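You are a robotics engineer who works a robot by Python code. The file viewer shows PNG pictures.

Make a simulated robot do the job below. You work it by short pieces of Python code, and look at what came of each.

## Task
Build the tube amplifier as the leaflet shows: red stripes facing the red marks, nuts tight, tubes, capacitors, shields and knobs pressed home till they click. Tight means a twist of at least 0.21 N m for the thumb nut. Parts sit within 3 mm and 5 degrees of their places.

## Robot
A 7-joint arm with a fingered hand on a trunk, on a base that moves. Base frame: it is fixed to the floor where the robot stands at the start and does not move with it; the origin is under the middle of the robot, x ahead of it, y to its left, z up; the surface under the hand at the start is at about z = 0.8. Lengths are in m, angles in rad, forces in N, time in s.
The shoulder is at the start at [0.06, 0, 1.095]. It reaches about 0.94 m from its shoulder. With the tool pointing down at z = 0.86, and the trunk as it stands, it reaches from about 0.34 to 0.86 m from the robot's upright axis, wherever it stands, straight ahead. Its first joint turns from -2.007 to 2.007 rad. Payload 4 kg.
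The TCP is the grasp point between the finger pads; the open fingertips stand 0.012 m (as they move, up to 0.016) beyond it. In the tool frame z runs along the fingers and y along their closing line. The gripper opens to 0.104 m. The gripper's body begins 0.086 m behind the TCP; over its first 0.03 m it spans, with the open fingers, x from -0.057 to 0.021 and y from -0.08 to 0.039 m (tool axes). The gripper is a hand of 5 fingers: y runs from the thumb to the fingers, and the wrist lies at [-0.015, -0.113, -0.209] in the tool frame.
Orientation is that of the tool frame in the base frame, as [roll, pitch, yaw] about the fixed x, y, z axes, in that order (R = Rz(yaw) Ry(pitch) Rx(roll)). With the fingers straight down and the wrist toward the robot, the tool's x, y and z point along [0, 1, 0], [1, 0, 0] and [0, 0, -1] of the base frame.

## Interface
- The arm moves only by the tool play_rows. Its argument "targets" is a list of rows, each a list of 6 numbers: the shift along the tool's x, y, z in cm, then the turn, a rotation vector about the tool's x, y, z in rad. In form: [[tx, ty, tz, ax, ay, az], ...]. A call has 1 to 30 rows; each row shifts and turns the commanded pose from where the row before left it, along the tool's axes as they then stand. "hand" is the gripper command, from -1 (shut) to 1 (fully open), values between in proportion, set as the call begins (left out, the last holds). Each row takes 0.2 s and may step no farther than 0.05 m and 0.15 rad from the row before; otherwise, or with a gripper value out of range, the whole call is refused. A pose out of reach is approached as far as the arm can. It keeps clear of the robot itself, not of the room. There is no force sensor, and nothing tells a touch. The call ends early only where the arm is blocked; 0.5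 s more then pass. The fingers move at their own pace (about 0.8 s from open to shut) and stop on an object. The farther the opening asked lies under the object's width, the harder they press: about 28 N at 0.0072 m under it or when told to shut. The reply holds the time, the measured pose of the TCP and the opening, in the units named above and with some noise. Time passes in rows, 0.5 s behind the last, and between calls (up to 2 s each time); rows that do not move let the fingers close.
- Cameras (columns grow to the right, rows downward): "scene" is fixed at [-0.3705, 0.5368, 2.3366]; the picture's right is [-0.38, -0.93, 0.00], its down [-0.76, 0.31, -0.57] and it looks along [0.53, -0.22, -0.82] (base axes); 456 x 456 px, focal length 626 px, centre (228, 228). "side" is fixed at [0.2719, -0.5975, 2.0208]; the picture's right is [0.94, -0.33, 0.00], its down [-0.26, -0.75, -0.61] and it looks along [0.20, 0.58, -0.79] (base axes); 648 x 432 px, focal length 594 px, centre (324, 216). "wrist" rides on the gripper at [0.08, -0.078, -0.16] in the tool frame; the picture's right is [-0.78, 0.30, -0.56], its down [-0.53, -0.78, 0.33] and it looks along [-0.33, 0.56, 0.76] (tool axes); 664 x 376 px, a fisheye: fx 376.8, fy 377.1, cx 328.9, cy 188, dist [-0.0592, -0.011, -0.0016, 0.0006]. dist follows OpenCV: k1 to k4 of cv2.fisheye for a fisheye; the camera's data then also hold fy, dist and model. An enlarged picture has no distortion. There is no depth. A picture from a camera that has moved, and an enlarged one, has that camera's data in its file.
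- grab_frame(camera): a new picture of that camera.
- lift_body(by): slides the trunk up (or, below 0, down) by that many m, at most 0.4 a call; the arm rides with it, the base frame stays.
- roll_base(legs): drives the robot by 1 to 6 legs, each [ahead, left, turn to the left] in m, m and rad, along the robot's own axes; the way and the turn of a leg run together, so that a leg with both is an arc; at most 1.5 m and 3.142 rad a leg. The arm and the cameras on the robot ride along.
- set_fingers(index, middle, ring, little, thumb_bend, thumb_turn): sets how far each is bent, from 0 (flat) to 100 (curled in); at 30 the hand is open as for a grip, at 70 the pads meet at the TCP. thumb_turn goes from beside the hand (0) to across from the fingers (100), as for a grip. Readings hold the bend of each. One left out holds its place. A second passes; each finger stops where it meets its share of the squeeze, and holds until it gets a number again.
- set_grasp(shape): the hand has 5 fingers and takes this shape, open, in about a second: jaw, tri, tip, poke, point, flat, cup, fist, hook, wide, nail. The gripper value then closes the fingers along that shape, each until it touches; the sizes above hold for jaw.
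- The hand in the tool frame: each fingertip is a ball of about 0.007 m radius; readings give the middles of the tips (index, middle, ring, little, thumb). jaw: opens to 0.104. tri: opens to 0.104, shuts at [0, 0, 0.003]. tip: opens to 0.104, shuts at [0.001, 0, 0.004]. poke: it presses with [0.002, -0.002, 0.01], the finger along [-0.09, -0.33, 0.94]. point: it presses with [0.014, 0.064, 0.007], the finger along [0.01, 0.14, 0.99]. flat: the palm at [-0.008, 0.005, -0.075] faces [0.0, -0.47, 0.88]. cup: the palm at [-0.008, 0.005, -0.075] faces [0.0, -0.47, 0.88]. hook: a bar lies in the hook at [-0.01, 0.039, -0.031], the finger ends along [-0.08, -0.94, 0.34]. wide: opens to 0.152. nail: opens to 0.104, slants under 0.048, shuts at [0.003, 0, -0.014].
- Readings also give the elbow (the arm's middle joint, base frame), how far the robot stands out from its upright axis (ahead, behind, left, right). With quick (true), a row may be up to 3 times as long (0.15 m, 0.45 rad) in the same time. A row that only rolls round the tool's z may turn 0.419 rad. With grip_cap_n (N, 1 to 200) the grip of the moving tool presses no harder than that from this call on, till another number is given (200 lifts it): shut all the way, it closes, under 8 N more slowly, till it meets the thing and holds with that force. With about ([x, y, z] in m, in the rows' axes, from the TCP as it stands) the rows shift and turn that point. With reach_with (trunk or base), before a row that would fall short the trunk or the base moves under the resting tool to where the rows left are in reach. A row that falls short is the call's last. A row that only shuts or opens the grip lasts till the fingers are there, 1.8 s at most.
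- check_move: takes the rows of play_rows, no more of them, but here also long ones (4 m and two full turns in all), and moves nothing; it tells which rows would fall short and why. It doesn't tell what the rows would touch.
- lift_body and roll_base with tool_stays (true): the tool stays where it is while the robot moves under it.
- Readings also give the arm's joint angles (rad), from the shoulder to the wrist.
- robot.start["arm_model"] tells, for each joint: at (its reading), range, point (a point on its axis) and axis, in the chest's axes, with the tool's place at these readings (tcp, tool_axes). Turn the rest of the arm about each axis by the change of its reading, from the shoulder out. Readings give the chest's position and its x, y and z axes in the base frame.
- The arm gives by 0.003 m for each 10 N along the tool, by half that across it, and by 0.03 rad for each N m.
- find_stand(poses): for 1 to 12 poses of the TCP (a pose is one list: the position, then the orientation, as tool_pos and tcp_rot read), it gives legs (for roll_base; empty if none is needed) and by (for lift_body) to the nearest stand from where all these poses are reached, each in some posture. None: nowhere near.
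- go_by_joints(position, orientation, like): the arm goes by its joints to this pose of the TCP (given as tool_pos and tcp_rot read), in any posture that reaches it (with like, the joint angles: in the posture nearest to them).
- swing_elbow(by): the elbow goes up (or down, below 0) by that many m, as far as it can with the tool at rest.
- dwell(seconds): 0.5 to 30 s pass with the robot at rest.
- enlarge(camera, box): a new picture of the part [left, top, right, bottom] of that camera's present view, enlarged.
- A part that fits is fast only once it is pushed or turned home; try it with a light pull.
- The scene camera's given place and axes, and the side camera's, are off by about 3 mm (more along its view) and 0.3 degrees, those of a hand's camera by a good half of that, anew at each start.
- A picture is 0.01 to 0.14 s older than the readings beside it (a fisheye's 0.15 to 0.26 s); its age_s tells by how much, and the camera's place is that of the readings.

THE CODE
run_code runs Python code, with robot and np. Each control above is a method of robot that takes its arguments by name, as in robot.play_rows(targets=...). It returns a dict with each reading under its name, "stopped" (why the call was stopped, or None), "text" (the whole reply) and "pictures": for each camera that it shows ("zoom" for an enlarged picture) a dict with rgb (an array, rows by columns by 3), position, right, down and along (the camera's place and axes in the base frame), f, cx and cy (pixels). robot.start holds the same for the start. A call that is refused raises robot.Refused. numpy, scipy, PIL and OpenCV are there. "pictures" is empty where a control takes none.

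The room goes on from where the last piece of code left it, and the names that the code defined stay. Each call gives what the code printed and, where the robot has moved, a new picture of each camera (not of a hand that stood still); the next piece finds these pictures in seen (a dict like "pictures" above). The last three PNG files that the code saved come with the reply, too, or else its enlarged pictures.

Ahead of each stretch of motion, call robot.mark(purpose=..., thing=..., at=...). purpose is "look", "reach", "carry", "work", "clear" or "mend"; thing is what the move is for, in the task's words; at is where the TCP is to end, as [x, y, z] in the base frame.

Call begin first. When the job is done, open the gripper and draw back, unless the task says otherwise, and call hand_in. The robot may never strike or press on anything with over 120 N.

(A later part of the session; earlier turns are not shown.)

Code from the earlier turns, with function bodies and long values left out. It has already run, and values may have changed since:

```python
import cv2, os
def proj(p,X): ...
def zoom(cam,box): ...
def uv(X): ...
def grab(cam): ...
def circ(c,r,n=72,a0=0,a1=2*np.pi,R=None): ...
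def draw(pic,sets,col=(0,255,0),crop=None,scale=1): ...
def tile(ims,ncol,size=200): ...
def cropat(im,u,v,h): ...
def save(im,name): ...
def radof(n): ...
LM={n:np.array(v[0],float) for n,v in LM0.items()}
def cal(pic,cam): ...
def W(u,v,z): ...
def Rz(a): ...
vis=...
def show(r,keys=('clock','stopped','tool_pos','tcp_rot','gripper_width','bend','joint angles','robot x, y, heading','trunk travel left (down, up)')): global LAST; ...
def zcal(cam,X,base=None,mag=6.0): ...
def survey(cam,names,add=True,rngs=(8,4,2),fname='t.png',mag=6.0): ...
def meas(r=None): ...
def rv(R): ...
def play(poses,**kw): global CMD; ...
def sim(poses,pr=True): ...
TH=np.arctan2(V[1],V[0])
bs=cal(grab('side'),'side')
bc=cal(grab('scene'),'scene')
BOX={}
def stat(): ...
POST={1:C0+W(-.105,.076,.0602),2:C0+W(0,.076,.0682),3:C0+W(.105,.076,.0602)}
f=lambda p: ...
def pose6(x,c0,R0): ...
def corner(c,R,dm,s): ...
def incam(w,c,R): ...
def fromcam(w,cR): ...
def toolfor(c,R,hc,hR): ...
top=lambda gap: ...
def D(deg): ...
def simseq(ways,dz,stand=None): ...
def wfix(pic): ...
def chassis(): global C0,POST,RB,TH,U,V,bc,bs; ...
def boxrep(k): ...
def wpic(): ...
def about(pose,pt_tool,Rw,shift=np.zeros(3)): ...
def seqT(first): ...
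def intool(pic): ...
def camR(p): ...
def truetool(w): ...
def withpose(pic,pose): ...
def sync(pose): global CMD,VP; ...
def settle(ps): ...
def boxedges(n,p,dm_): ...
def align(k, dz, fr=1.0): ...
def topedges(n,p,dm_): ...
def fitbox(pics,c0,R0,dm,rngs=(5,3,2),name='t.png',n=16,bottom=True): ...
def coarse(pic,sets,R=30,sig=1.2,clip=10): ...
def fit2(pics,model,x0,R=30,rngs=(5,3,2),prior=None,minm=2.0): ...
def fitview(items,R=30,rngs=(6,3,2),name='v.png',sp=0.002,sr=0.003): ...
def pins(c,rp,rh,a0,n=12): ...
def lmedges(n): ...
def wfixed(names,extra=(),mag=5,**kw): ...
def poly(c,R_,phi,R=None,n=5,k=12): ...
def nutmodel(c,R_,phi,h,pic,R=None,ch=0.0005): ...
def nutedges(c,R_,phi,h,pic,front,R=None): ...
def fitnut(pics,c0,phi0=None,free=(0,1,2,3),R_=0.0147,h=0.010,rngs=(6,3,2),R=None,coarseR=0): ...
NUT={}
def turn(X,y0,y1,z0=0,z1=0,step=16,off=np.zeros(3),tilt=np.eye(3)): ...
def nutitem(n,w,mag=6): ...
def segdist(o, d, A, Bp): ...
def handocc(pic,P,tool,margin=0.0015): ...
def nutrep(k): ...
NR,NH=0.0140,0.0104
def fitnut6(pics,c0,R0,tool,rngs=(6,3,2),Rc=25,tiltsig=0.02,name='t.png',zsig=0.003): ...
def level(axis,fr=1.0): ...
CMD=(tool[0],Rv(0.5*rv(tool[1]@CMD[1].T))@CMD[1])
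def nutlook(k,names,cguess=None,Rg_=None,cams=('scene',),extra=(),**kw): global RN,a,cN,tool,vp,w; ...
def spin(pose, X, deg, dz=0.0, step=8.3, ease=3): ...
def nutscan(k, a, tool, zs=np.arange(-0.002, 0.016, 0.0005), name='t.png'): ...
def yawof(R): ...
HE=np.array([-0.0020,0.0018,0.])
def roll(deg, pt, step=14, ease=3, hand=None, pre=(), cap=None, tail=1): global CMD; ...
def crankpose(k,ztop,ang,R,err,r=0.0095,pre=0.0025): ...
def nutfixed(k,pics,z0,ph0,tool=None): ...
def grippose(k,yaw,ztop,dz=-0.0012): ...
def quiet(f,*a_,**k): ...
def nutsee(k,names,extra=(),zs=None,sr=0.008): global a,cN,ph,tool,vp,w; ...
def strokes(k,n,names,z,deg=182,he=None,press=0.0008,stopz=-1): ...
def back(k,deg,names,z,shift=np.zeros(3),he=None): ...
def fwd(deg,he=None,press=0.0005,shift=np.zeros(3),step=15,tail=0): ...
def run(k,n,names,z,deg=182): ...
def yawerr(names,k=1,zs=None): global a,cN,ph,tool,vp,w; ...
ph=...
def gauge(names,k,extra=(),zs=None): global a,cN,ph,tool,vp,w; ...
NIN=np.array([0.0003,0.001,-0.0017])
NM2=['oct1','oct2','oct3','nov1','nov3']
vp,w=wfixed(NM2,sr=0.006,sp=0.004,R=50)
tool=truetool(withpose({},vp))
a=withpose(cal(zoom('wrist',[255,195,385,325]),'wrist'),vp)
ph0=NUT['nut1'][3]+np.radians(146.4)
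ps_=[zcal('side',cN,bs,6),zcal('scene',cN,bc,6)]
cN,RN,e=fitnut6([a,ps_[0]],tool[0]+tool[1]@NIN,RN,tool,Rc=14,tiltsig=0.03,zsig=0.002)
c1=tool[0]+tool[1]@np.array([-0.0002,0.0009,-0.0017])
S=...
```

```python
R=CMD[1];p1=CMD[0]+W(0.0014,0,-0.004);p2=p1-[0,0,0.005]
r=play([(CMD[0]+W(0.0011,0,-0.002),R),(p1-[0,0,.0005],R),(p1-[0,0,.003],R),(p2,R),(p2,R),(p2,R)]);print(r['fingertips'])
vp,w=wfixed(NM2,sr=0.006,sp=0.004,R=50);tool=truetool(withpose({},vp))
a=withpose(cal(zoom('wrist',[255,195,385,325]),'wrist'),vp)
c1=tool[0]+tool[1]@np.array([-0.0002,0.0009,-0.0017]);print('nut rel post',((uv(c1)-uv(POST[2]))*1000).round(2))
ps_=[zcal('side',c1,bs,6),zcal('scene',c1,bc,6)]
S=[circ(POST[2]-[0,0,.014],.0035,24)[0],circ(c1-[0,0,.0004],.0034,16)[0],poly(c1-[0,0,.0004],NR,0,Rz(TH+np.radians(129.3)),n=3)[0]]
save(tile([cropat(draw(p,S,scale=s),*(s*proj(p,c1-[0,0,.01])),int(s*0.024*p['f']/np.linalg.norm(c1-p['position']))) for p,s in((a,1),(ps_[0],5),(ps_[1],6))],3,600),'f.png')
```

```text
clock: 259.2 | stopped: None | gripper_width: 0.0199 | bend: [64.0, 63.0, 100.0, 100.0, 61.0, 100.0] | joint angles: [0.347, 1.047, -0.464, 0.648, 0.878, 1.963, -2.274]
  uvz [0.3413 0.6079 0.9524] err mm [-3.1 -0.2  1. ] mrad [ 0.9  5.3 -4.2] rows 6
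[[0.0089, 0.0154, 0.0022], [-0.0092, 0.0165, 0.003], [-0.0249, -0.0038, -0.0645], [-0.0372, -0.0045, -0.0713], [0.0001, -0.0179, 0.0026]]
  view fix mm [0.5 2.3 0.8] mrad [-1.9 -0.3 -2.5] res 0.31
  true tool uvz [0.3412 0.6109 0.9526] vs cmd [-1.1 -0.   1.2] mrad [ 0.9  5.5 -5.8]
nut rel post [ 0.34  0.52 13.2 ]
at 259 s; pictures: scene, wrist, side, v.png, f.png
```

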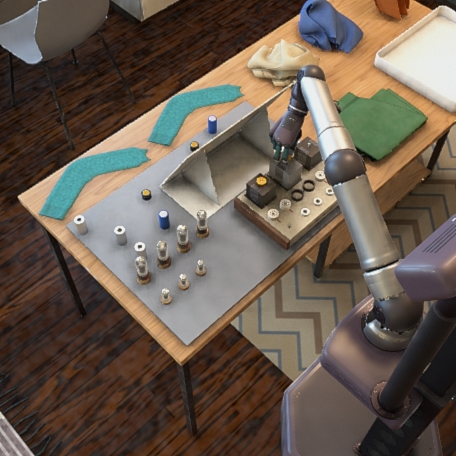

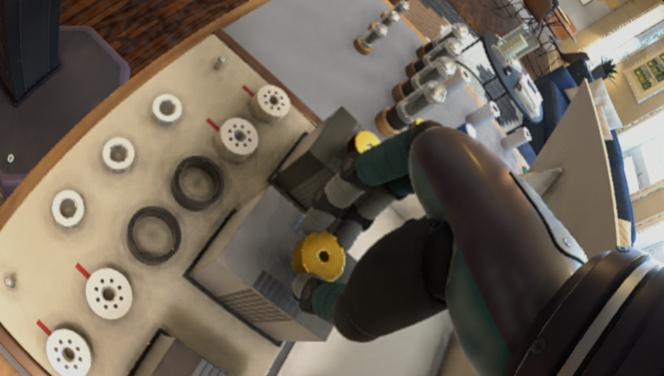

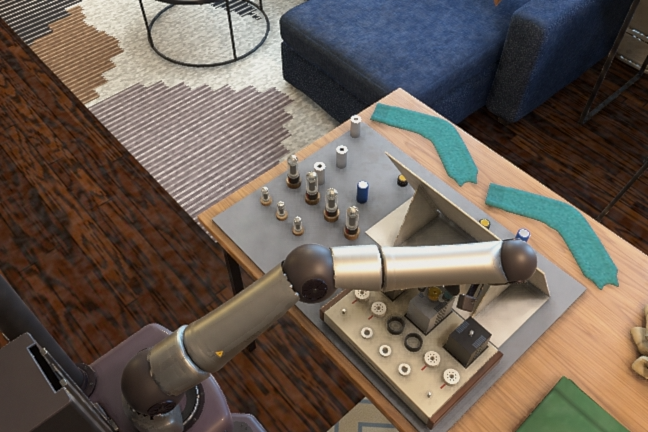

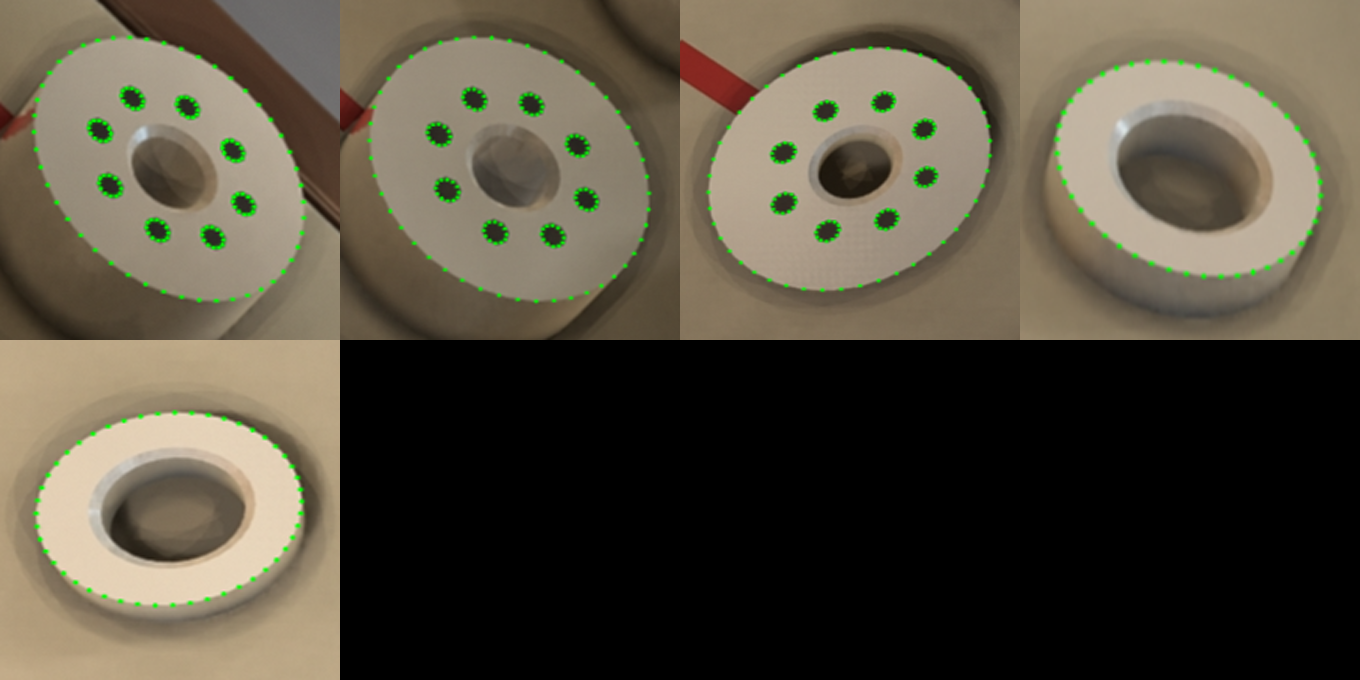

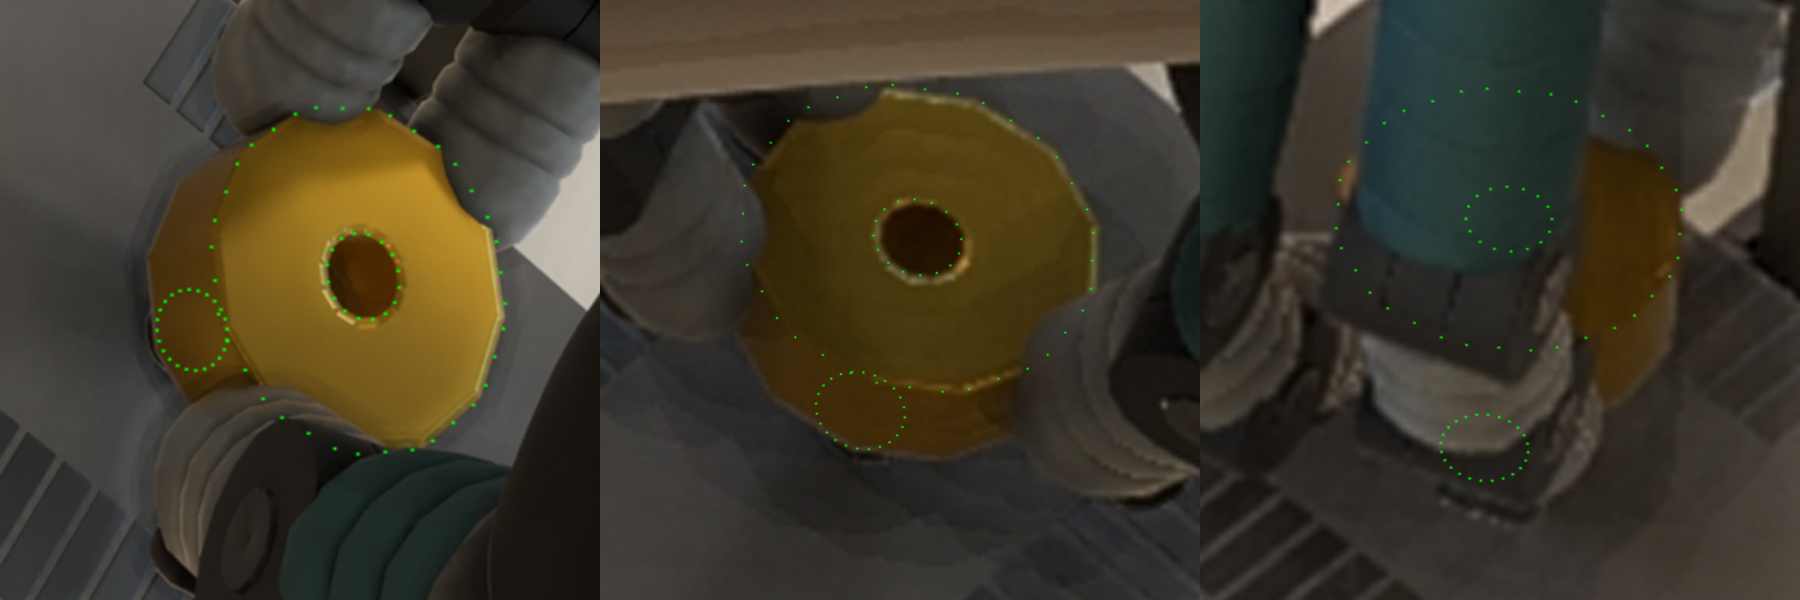

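```python
R=CMD[1];p0=CMD[0]+W(-0.0003,-0.0005,0)
r=play([(p0-[0,0,z],R) for z in(.002,.005,.0075,.0085,.0085,.0085,.0085)]);print(r['fingertips'])
z=nutsee(2,NM2,zs=np.arange(0.003,0.013,0.0005))
```

```text
clock: 260.7 | stopped: None | gripper_width: 0.0201 | bend: [64.0, 64.0, 100.0, 100.0, 61.0, 100.0] | joint angles: [0.344, 1.051, -0.461, 0.665, 0.874, 1.946, -2.288]
  uvz [0.3421 0.6075 0.946 ] err mm [-2.7 -1.2  3.1] mrad [ 2.   3.6 -4.2] rows 7
[[0.0089, 0.0154, 0.0022], [-0.0092, 0.0165, 0.003], [-0.0249, -0.0038, -0.0645], [-0.0372, -0.0045, -0.0713], [0.0001, -0.0179, 0.0026]]
nut rel post [-0.   -0.03  5.45] tilt [-0.   0.1] phase 9.6 hand yaw 99.7 phase in hand -0.1 in tool [ 0.12  0.82 -2.25] res 0.16
at 261 s; pictures: scene, wrist, side, v.png, t.png
```

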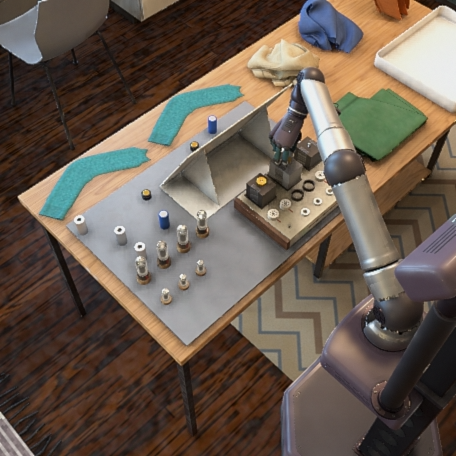

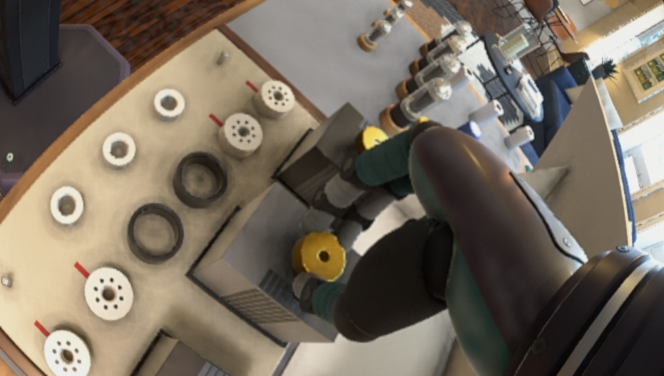

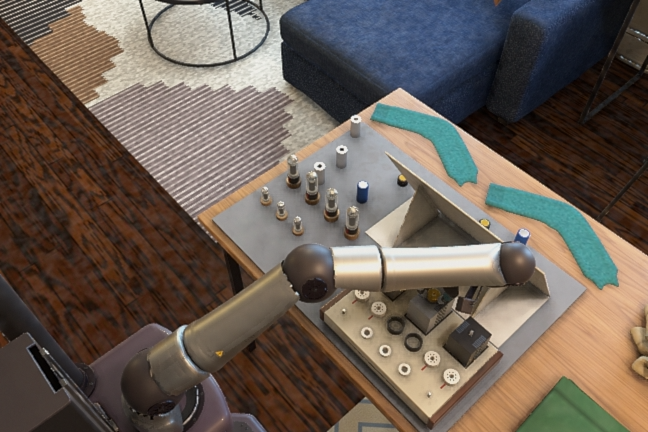

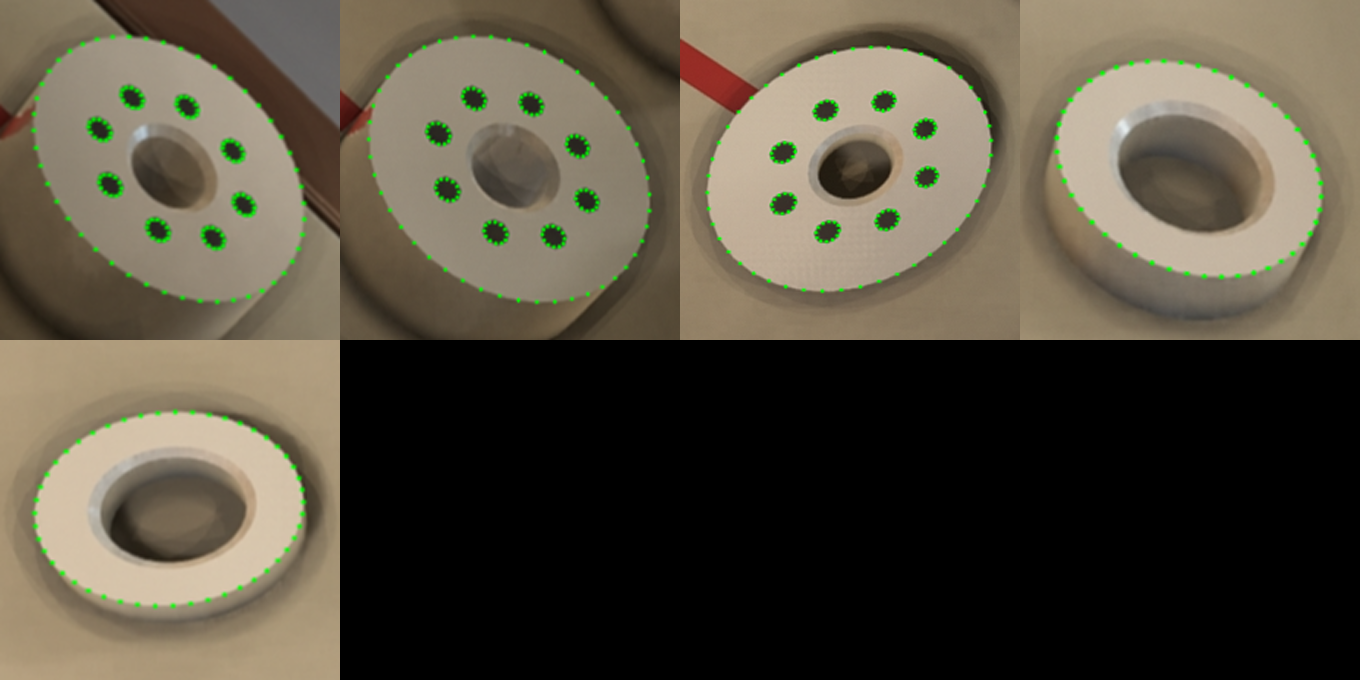

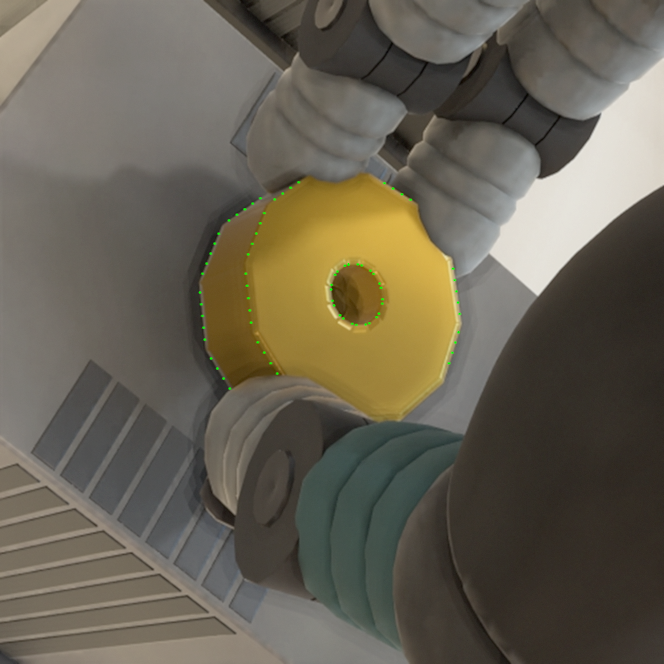

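```python
def fwd(deg,he=None,press=0.0005,shift=np.zeros(3),step=15,tail=0,hand=-0.75,wait=1):
    he=HE if he is None else he;s=CMD[1].T@np.array(shift)
    r=quiet(roll,-deg,he,step=step,hand=hand,pre=[(0,0,0)]*wait+[s+[0,0,press]],tail=tail);ft=np.array(r['fingertips'])[[0,1,4]]*1000
    tq=ft[2,0]-ft[:2,0].mean()
    print('fwd',r['clock'],r['stopped'],r['gripper_width'],ft[:,:2].ravel().round(1),'twist %.1f'%tq,'err',((meas()[0]-CMD[0])*1000).round(1),(rv(meas()[1]@CMD[1].T)*1000).round(1),r['joint angles'])
    af=zoom('wrist',[255,195,385,325]);save((255*(af['rgb']/255.)**0.7).astype(np.uint8),'f.png');return tq,r
robot.mark(purpose='work',thing='thumb nut',at=[float(x) for x in CMD[0]-[0,0,.004]])
sim(spin(CMD,CMD[0]+CMD[1]@HE,-178))
tq,r=fwd(178,press=0.0003,wait=0)
print('reading in uv rel post',((uv(meas()[0]+meas()[1]@[0,0.001,0])-uv(POST[2]))*1000).round(1))
```

```text
sim max err 0.0 min board clear 0.024 q end [-0.62  1.14 -1.53  1.46  0.77  1.03  0.63] limit margin [1.32 0.89 1.04 0.73 1.73 0.11 0.71]
fwd 264.3 None 0.0193 [  6.7  15.7  -9.   16.5  -0.5 -17.8] twist 0.6 err [-1.5 -2.8  2.3] [-5.7 -5.1 -3.7] [-0.585, 1.154, -1.525, 1.438, 0.792, 1.035, 0.62]
reading in uv rel post [0.7 1.  3.8]
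at 264 s; pictures: scene, wrist, side, f.png
```

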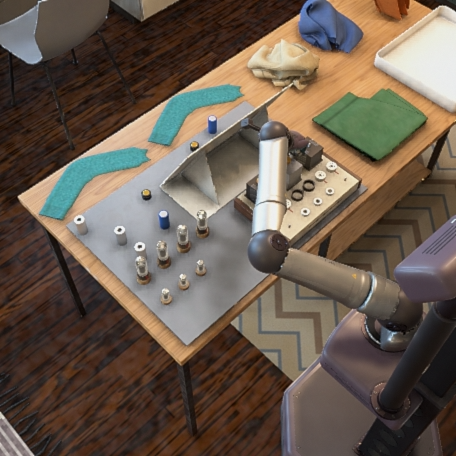

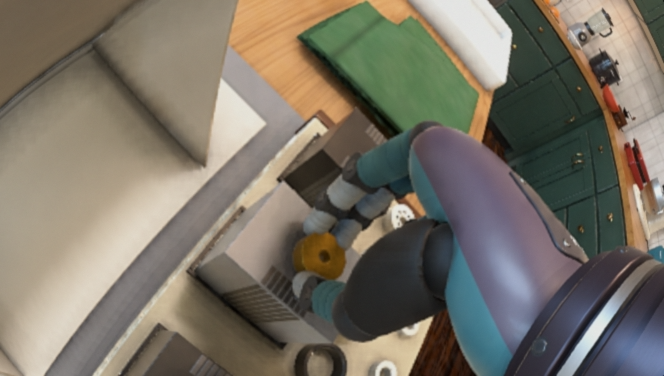

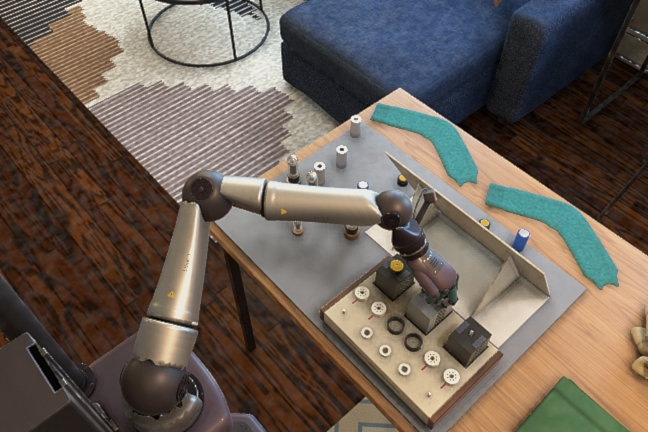

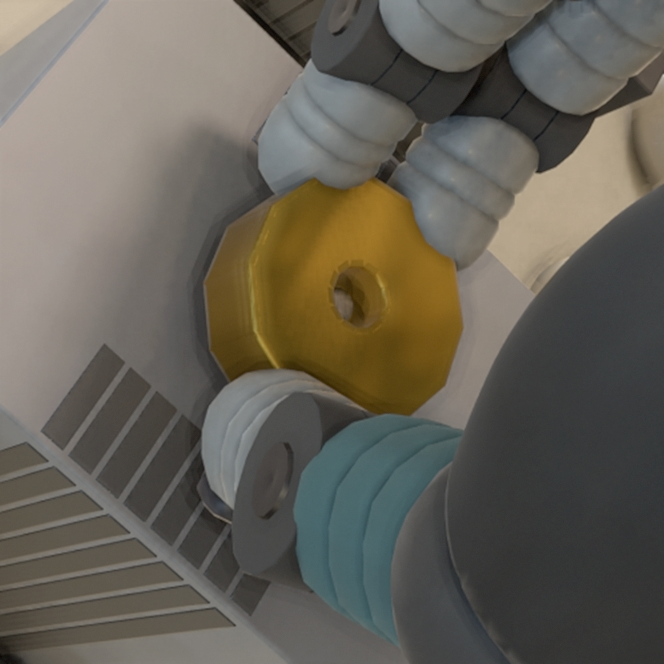

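```python
def back(k,deg,names,z,shift=np.zeros(3),he=None,tail=3):
    he=HE if he is None else he;s=CMD[1].T@np.array(shift)
    r=quiet(roll,deg,he,step=20,hand=-0.15,pre=[s/2,s/2],tail=tail)
    z2=nutsee(k,names,zs=np.arange(z-0.0015,z+0.0008,0.0004));print('   advance %.2f'%((z-z2)*1000),r['joint angles'],r['stopped']);return z2
z=back(2,178,NM2,z)
```

```text
nut rel post [-0.03  0.    4.89] tilt [-0.4  0.2] phase 11.1 hand yaw 99.8 phase in hand 1.3 in tool [-0.42  1.07 -2.59] res 0.13
   advance 0.56 [0.353, 1.042, -0.426, 0.67, 0.84, 1.937, -2.288] None
at 268 s; pictures: scene, wrist, side, v.png, t.png
```

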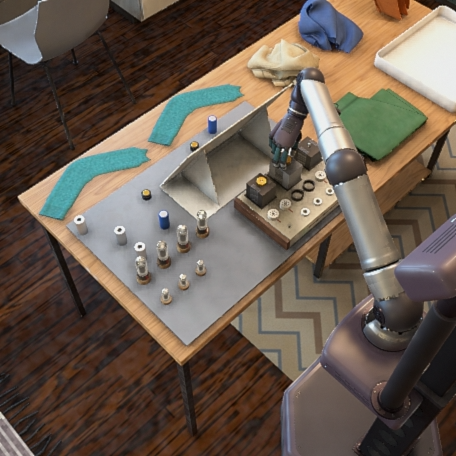

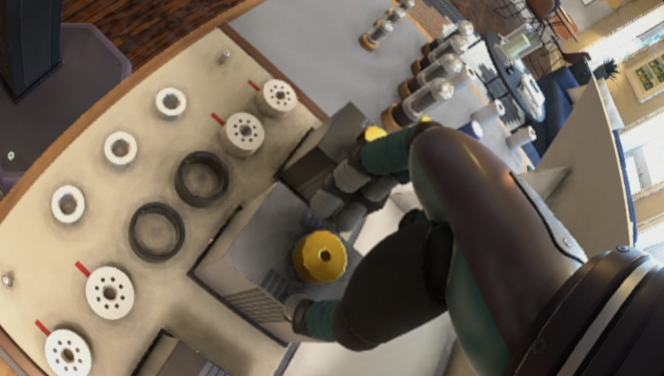

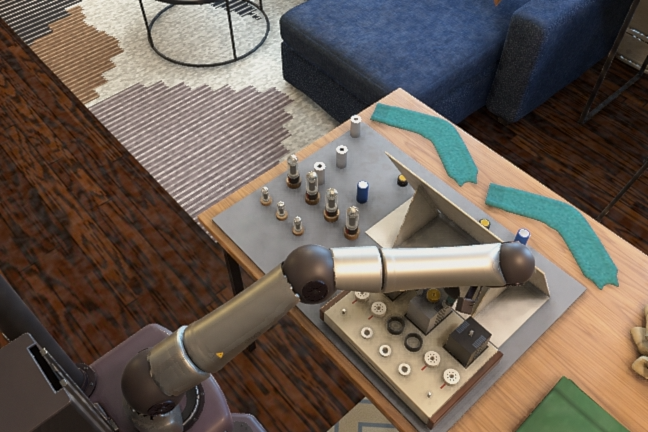

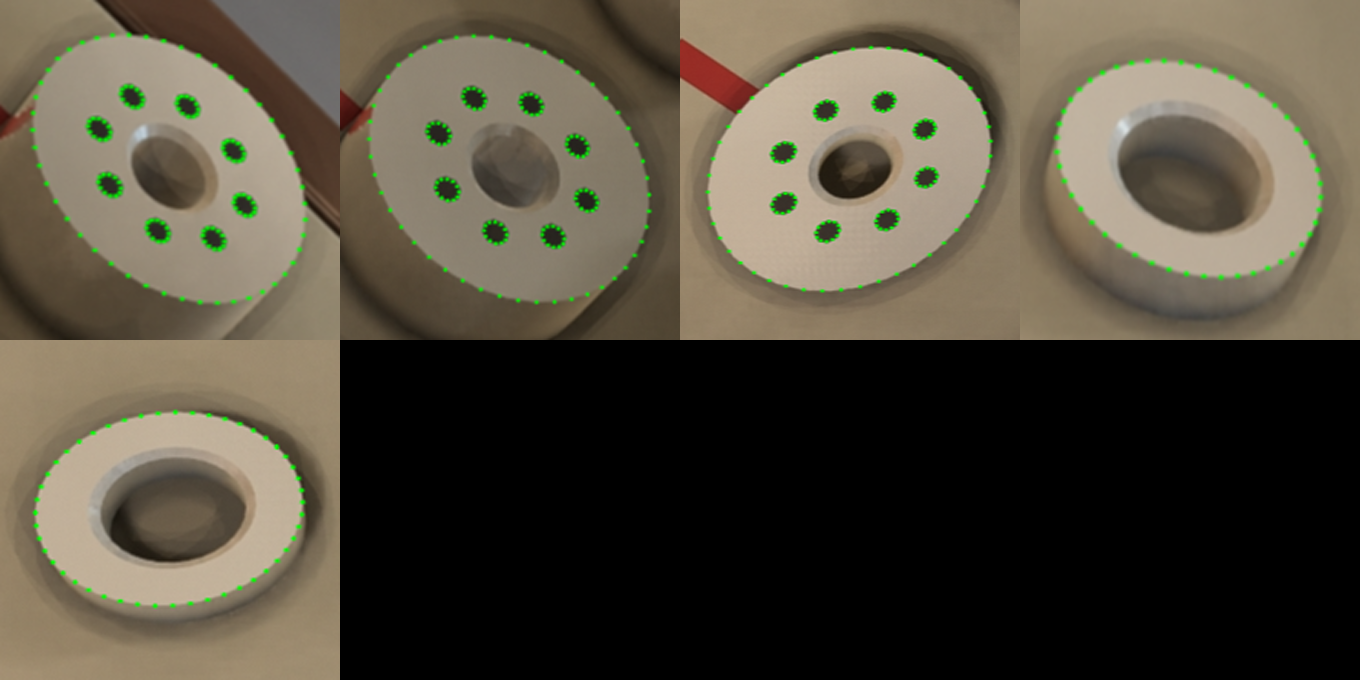

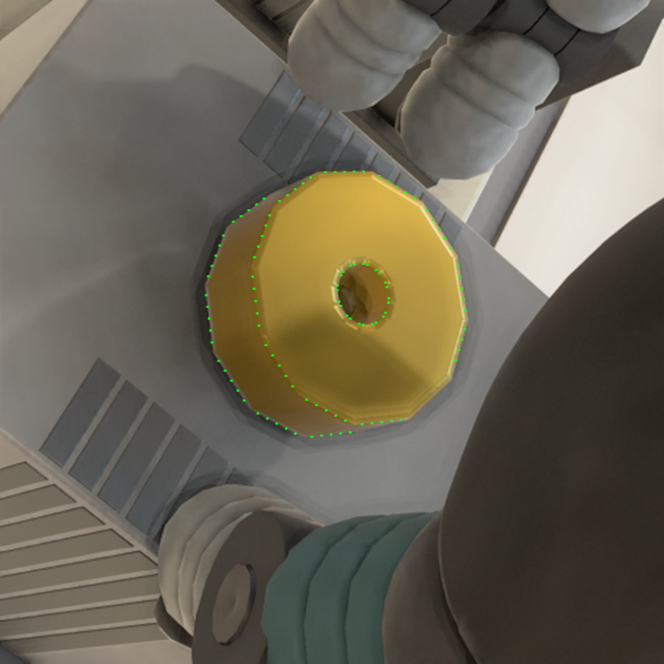

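```python
def run(k,n,names,z,deg=180,zstop=0.0021):
    for i in range(n):
        o=(tool[1].T@(cN-tool[0]));sh=tool[1]@np.array([o[0]+0.0002,o[1]-0.0012,0])*0.5
        tq,r=fwd(deg,shift=sh,press=float(np.clip(0.0005+0.4*(o[2]+0.0028),0,0.001)))
        if r['stopped'] or tq<-3.5: return z,'gripped'
        z2=back(k,deg,names,z);dz=z-z2;z=z2
        if LAST['stopped'] or dz<0.00033*deg/180 or z<zstop: return z,'open'
    return z,'more'
z,st=run(2,6,NM2,z);print(z,st)
```

```text
fwd 272.8 None 0.0184 [  8.7  15.5  -8.6  17.9  -0.8 -17.3] twist -0.8 err [-2.1 -1.5  1.5] [ 1.8 -5.9 -0.8] [-0.581, 1.15, -1.515, 1.424, 0.77, 1.051, 0.665]
nut rel post [-0.03 -0.05  4.45] tilt [-0.2  0.2] phase 11.7 hand yaw 99.8 phase in hand 1.9 in tool [ 0.12  0.7  -2.77] res 0.13
   advance 0.44 [0.36, 1.037, -0.401, 0.674, 0.826, 1.927, -2.281] None
fwd 281.4 None 0.0194 [  9.7  16.   -9.6  16.6  -0.7 -16.5] twist -0.8 err [-1.6 -2.5  1.9] [ 0.6 -2.  -4.8] [-0.576, 1.134, -1.496, 1.422, 0.744, 1.044, 0.679]
nut rel post [-0.03 -0.05  3.89] tilt [-0.1  0.3] phase 11.5 hand yaw 99.9 phase in hand 1.6 in tool [-0.46  1.67 -2.74] res 0.15
   advance 0.56 [0.368, 1.037, -0.377, 0.672, 0.805, 1.923, -2.278] None
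fwd 290.1 None 0.017 [  9.   15.4  -9.7  16.7  -1.  -17.4] twist -0.6 err [-1.7 -3.2  1.8] [ 1.3 -5.1 -5.8] [-0.576, 1.127, -1.482, 1.422, 0.728, 1.031, 0.691]
nut rel post [-0.02 -0.04  3.42] tilt [-0.3  0.1] phase 12.5 hand yaw 100.1 phase in hand 2.4 in tool [-0.25  1.23 -3.29] res 0.1
   advance 0.48 [0.372, 1.037, -0.36, 0.67, 0.787, 1.92, -2.274] None
fwd 298.6 None 0.019 [  9.6  14.8 -10.   16.6  -1.4 -17.6] twist -1.2 err [-3.2 -2.7  1.6] [ 1.2 -8.7 -4.8] [-0.579, 1.126, -1.48, 1.429, 0.728, 1.028, 0.693]
nut rel post [-0.03 -0.08  2.99] tilt [-0.3  0.2] phase 12.6 hand yaw 99.7 phase in hand 2.9 in tool [-0.07  1.19 -3.26] res 0.11
   advance 0.43 [0.377, 1.033, -0.351, 0.675, 0.787, 1.915, -2.271] None
fwd 307.3 None 0.0185 [  7.9  16.   -9.7  15.6   0.6 -18. ] twist 1.5 err [-1.4 -2.2  1.6] [ 0.8 -4.2 -5.8] [-0.572, 1.11, -1.457, 1.422, 0.698, 1.021, 0.709]
nut rel post [-0.02 -0.04  2.44] tilt [-0.3  0.2] phase 10.5 hand yaw 99.8 phase in hand 0.7 in tool [-0.11  0.87 -2.59] res 0.13
   advance 0.54 [0.398, 1.026, -0.281, 0.677, 0.733, 1.899, -2.258] None
fwd 315.8 None 0.0182 [  9.1  16.2  -8.8  18.    0.4 -17.2] twist 0.3 err [-1.8 -2.2  0.8] [ 1.2 -8.7 -3.8] [-0.578, 1.107, -1.454, 1.433, 0.7, 1.009, 0.709]
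nut rel post [-0.03 -0.03  1.89] tilt [-0.3  0.2] phase 11.7 hand yaw 100.0 phase in hand 1.7 in tool [-0.3   1.09 -2.5 ] res 0.13
   advance 0.55 [0.398, 1.028, -0.286, 0.677, 0.735, 1.902, -2.264] None
0.001891070495250613 open
at 320 s; pictures: scene, wrist, side, f.png, v.png, t.png
```

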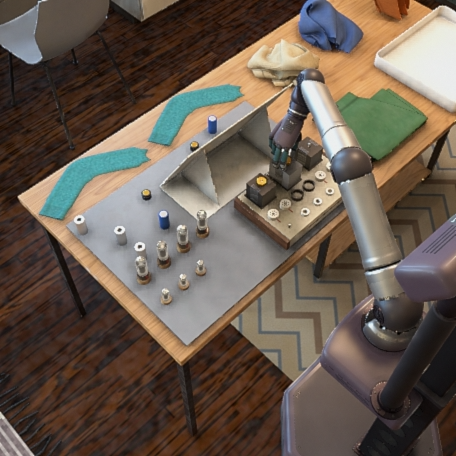

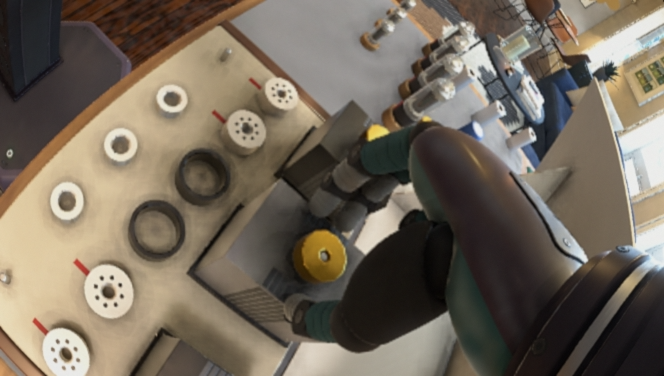

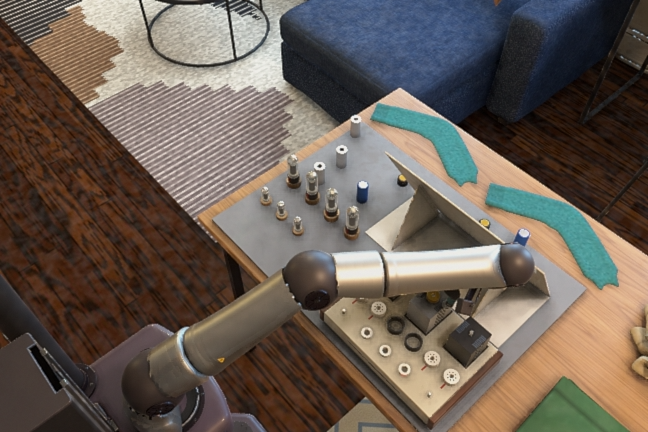

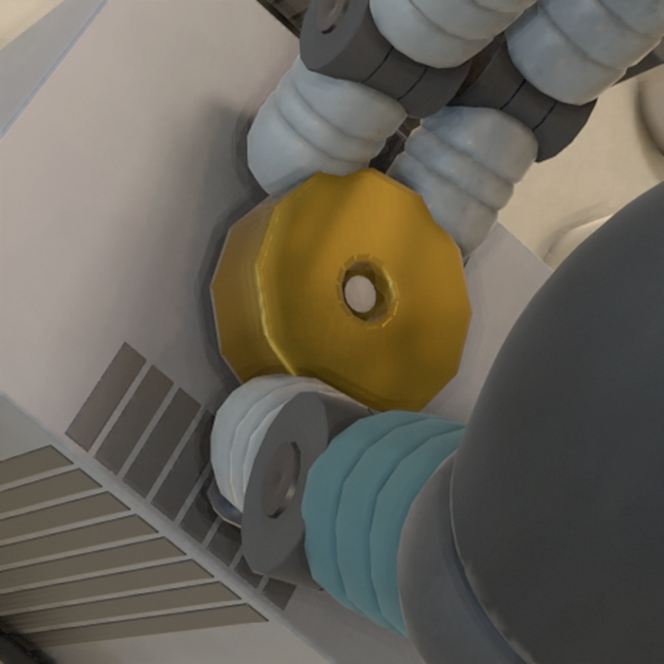

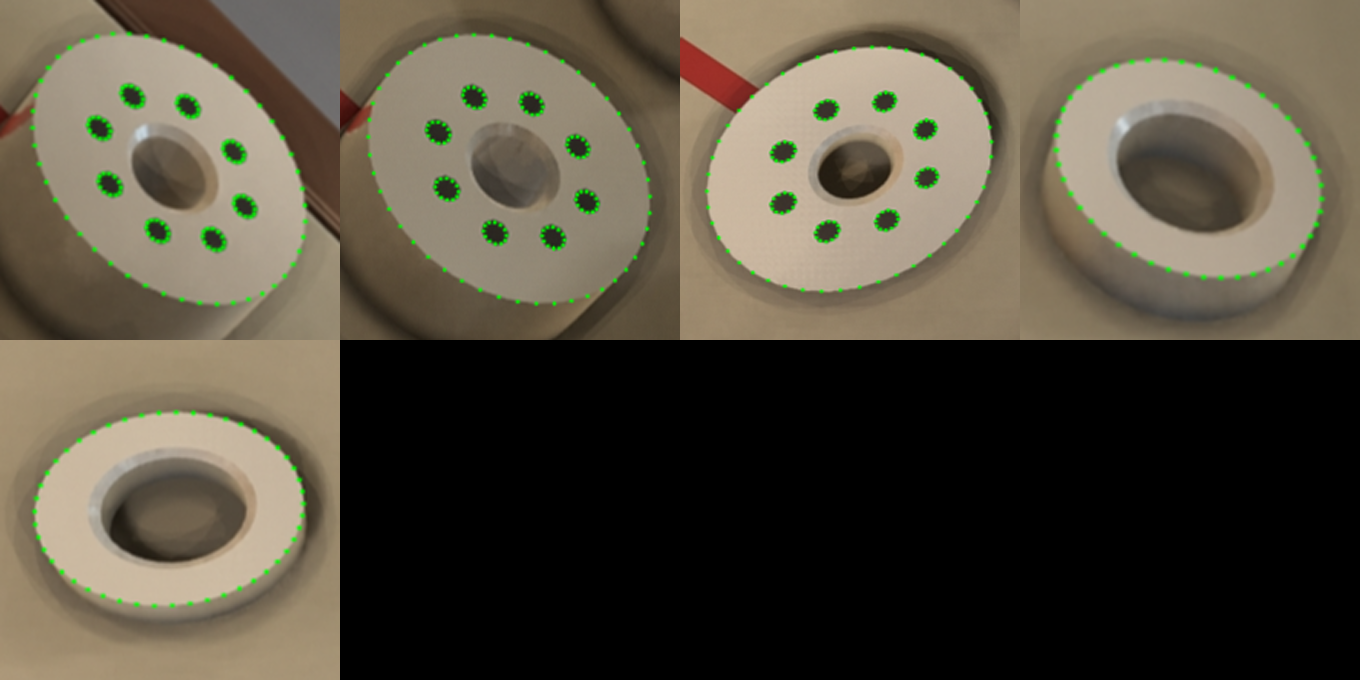

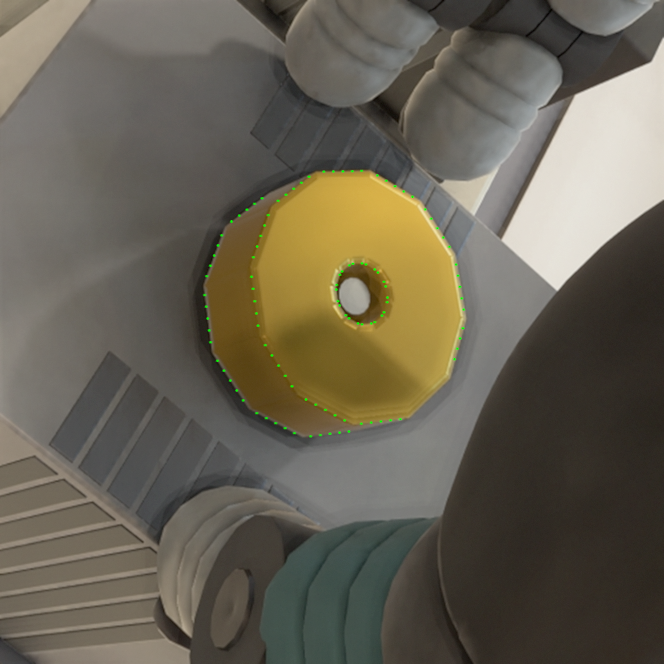

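```python
z,st=run(2,1,NM2,z,deg=150);print(z,st)
```

```text
fwd 323.9 None 0.0188 [  8.3  13.5  -8.2  17.   -1.1 -17.2] twist -1.1 err [-1.6 -2.3  0.5] [-0.9 -8.1 -3.4] [-0.534, 0.822, -1.222, 1.604, 0.742, 0.651, 0.096]
nut rel post [-0.02 -0.05  1.55] tilt [-0.2  0.2] phase 14.2 hand yaw 99.7 phase in hand 4.5 in tool [-0.25  1.36 -2.62] res 0.11
   advance 0.34 [0.414, 1.023, -0.234, 0.679, 0.693, 1.887, -2.246] None
0.001552093242155217 open
at 328 s; pictures: scene, wrist, side, f.png, v.png, t.png
```

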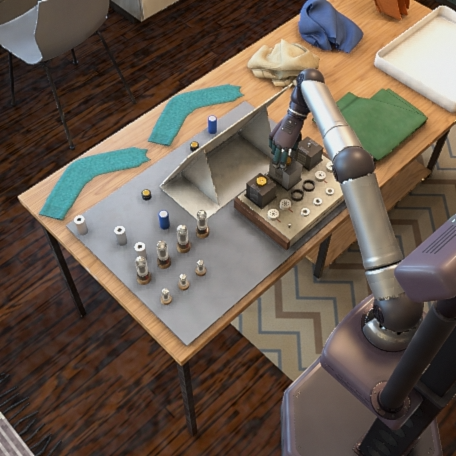

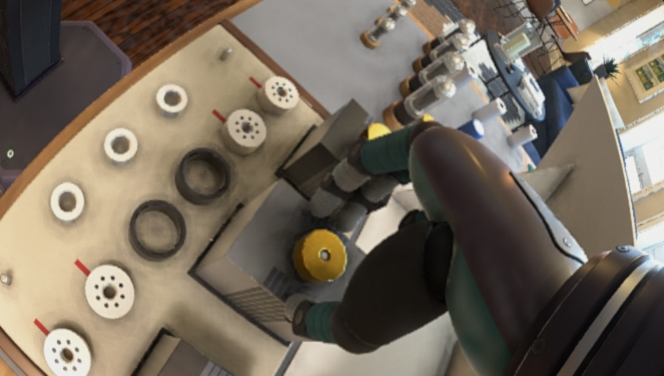

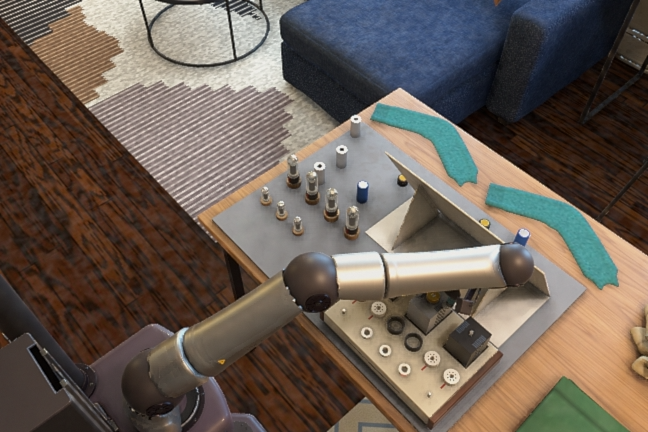

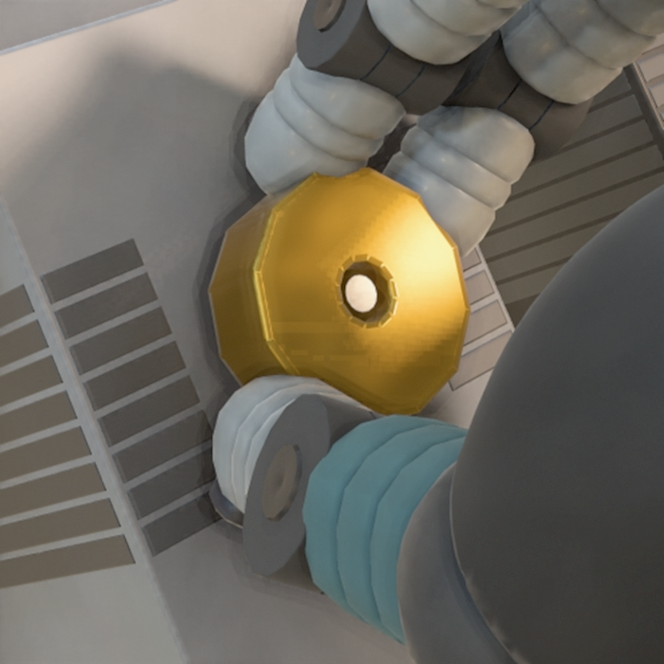

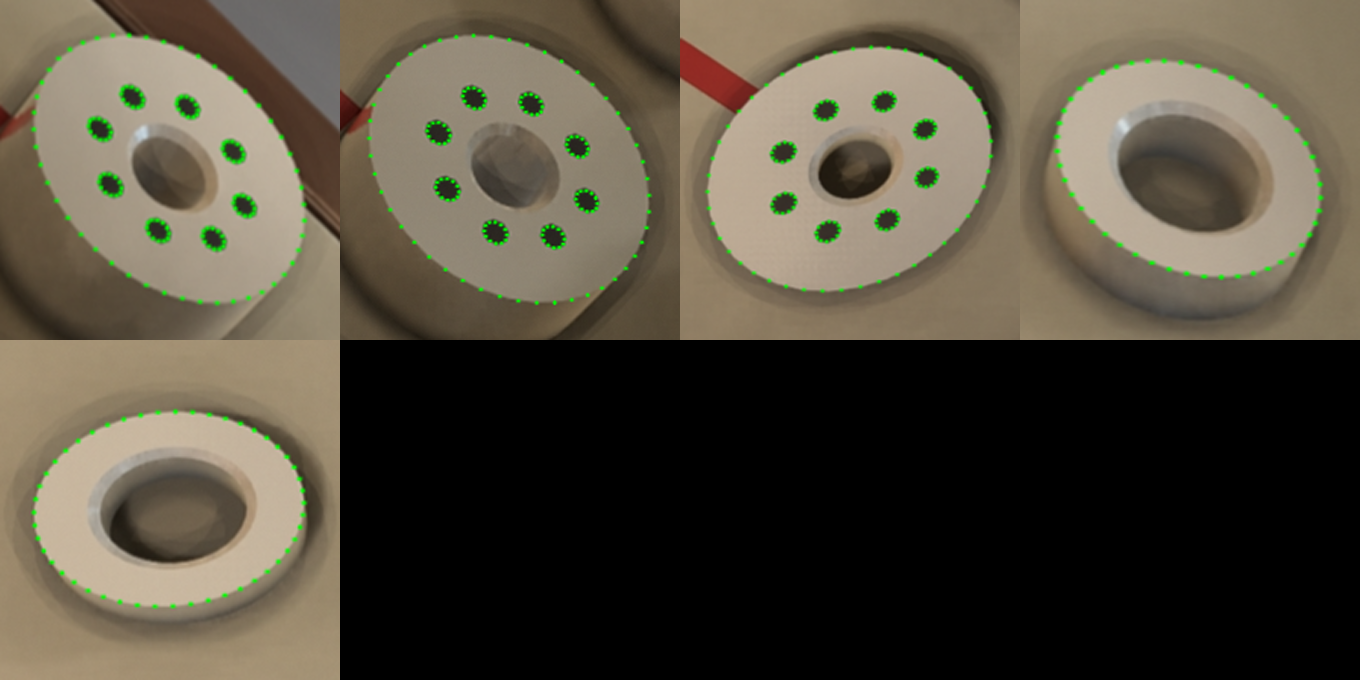

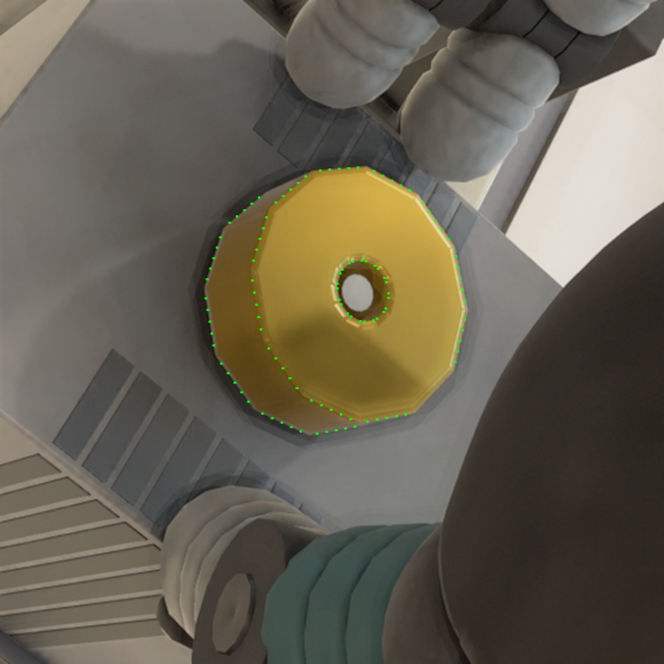

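```python
from matplotlib.path import Path as MPath
HANDPOLY=MPath([(664,376),(430,376),(330,350),(280,325),(280,285),(290,235),(305,200),(335,160),(410,118),(450,118),(510,170),(585,250),(664,245)])
def blocked(o,P):
    # do rays from o to the points P pass through a transformer?
    out=np.zeros(len(P),bool)
    for n in('T1s','TPs','T2s'):
        ang,dm=BOX[n][0],np.array(BOX[n][1]);Q=Rz(ang)
        for t in np.linspace(0.3,0.98,40):
            L=(o+t*(P-o)-LM[n])@Q;out|=(np.abs(L[:,0])<dm[0]/2+.002)&(np.abs(L[:,1])<dm[1]/2+.002)&(L[:,2]<0.002)
    return out
print(BOX['TPs'],BOX['T1s'])
FREE=['oct1','oct2','oct3','oct4','nov1','nov2','nov3']
def vis(w,cands=None,nmax=5):
    ok=[]
    for n in cands or FREE:
        P=circ(LM[n],radof(n)[0],16)[0];q=proj(w,P)
        if (q>8).all() and (q[:,0]<656).all() and (q[:,1]<368).all() and not HANDPOLY.contains_points(q).any() and not blocked(w['position'],P).any(): ok.append(n)
    return ok
print(vis(cal(grab('wrist'),'wrist')))
```

```text
Traceback (most recent call last):
  File "code124", line 1, in <module>
    from matplotlib.path import Path as MPath
ModuleNotFoundError: No module named 'matplotlib'
at 328 s; pictures: none, as the robot has not moved
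```

```python
HANDPOLY=np.array([(664,376),(430,376),(330,350),(280,325),(280,285),(290,235),(305,200),(335,160),(410,118),(450,118),(510,170),(585,250),(664,245)],np.float32)
inhand=lambda q:np.array([cv2.pointPolygonTest(HANDPOLY,(float(x),float(y)),False)>=0 for x,y in q])
def blocked(o,P):
    out=np.zeros(len(P),bool)
    for n in('T1s','TPs','T2s'):
        ang,dm=BOX[n][0],np.array(BOX[n][1]);Q=Rz(ang)
        for t in np.linspace(0.3,0.98,40):
            L=(o+t*(P-o)-LM[n])@Q;out|=(np.abs(L[:,0])<dm[0]/2+.002)&(np.abs(L[:,1])<dm[1]/2+.002)&(L[:,2]<0.002)
    return out
print(BOX['TPs'],BOX['T1s'])
FREE=['oct1','oct2','oct3','oct4','nov1','nov2','nov3']
def vis(w,cands=None,nmax=5):
    ok=[]
    for n in cands or FREE:
        P=circ(LM[n],radof(n)[0],16)[0];q=proj(w,P)
        if (q>8).all() and (q[:,0]<656).all() and (q[:,1]<368).all() and not inhand(q).any() and not blocked(w['position'],P).any(): ok.append(n)
    return ok
w=cal(grab('wrist'),'wrist');print(vis(w))
for dy in(20,40,60,80):
    Q=Rz(-np.radians(dy));q=withpose(w,(POST[2]+Q@(w['position']-POST[2]),Q@camR(w)));print(100-dy,vis(q,FREE+['ring1','ring2']))
```

```text
(np.float64(0.38465855173420027), array([0.0795, 0.058 , 0.064 ])) (np.float64(0.3873760556884837), array([0.065 , 0.058 , 0.0558]))
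['oct1', 'oct2', 'oct3', 'nov1', 'nov2', 'nov3']
80 ['oct1', 'oct2', 'nov1', 'nov2', 'nov3', 'ring1', 'ring2']
60 ['oct1', 'oct2', 'nov1', 'nov2', 'ring1', 'ring2']
40 ['oct1', 'oct2', 'nov1', 'ring1']
20 ['oct1', 'oct2', 'nov1', 'ring1']
at 328 s; pictures: none, as the robot has not moved
```

```python
def gauge(k,zs=None):
    global vp,w,tool,a,cN,ph
    names=vis(cal(grab('wrist'),'wrist'))
    if len(names)>4: names=[n for n in names if n!='nov2']
    vp,w=quiet(wfixed,names,(),sr=0.006,sp=0.006,R=60);tool=truetool(withpose({},vp));e=rv(tool[1]@CMD[1].T)*1000;d=CMD[1].T@(tool[0]-CMD[0])*1000
    a=withpose(cal(zoom('wrist',[255,195,385,325]),'wrist'),vp);cN,ph=nutscan(k,a,tool,zs=np.arange(0.0005,0.0022,0.0004) if zs is None else zs)
    print('  ',names,'arm rot err',e.round(1),'reading',(rv(meas()[1]@CMD[1].T)*1000).round(1),'pos err tool',d.round(2),'tips',(np.array(LAST['fingertips'])[[0,1,4],:2]*1000).ravel().round(1),LAST['gripper_width'])
    return e[2],(ph-yawof(tool[1])+15)%30-15
e0,p0=gauge(2)
r=quiet(roll,-22,HE,step=8,ease=2,hand=-0.73,pre=[(0,0,0.0009),(0,0,0),(0,0,0)],tail=3)
e1,p1=gauge(2)
```

```text
nut rel post [-0.02 -0.04  1.54] tilt [-0.2  0.2] phase 14.2 hand yaw 99.7 phase in hand 4.5 in tool [-0.25  1.36 -2.63] res 0.11
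   ['oct1', 'oct2', 'oct3', 'nov1', 'nov3'] arm rot err [-3.  -0.3 -4.5] reading [-5.  -0.7 -4.2] pos err tool [-0.04  0.95 -0.87] tips [  9.   29.3  -9.1  28.7   0.2 -29.9] 0.0449
nut rel post [ 0.11 -0.42  1.94] tilt [ 0. -0.] phase 24.2 hand yaw 77.9 phase in hand 6.2 in tool [-0.15  1.25 -4.01] res 0.09
   ['oct1', 'oct2', 'nov1', 'nov3'] arm rot err [-2.1  0.1 -1. ] reading [-3.4 -1.6 -2.2] pos err tool [ 0.26  0.18 -0.78] tips [  9.   16.   -8.1  17.7  -0.6 -17.2] 0.0209
at 331 s; pictures: scene, wrist, side, v.png, t.png
```

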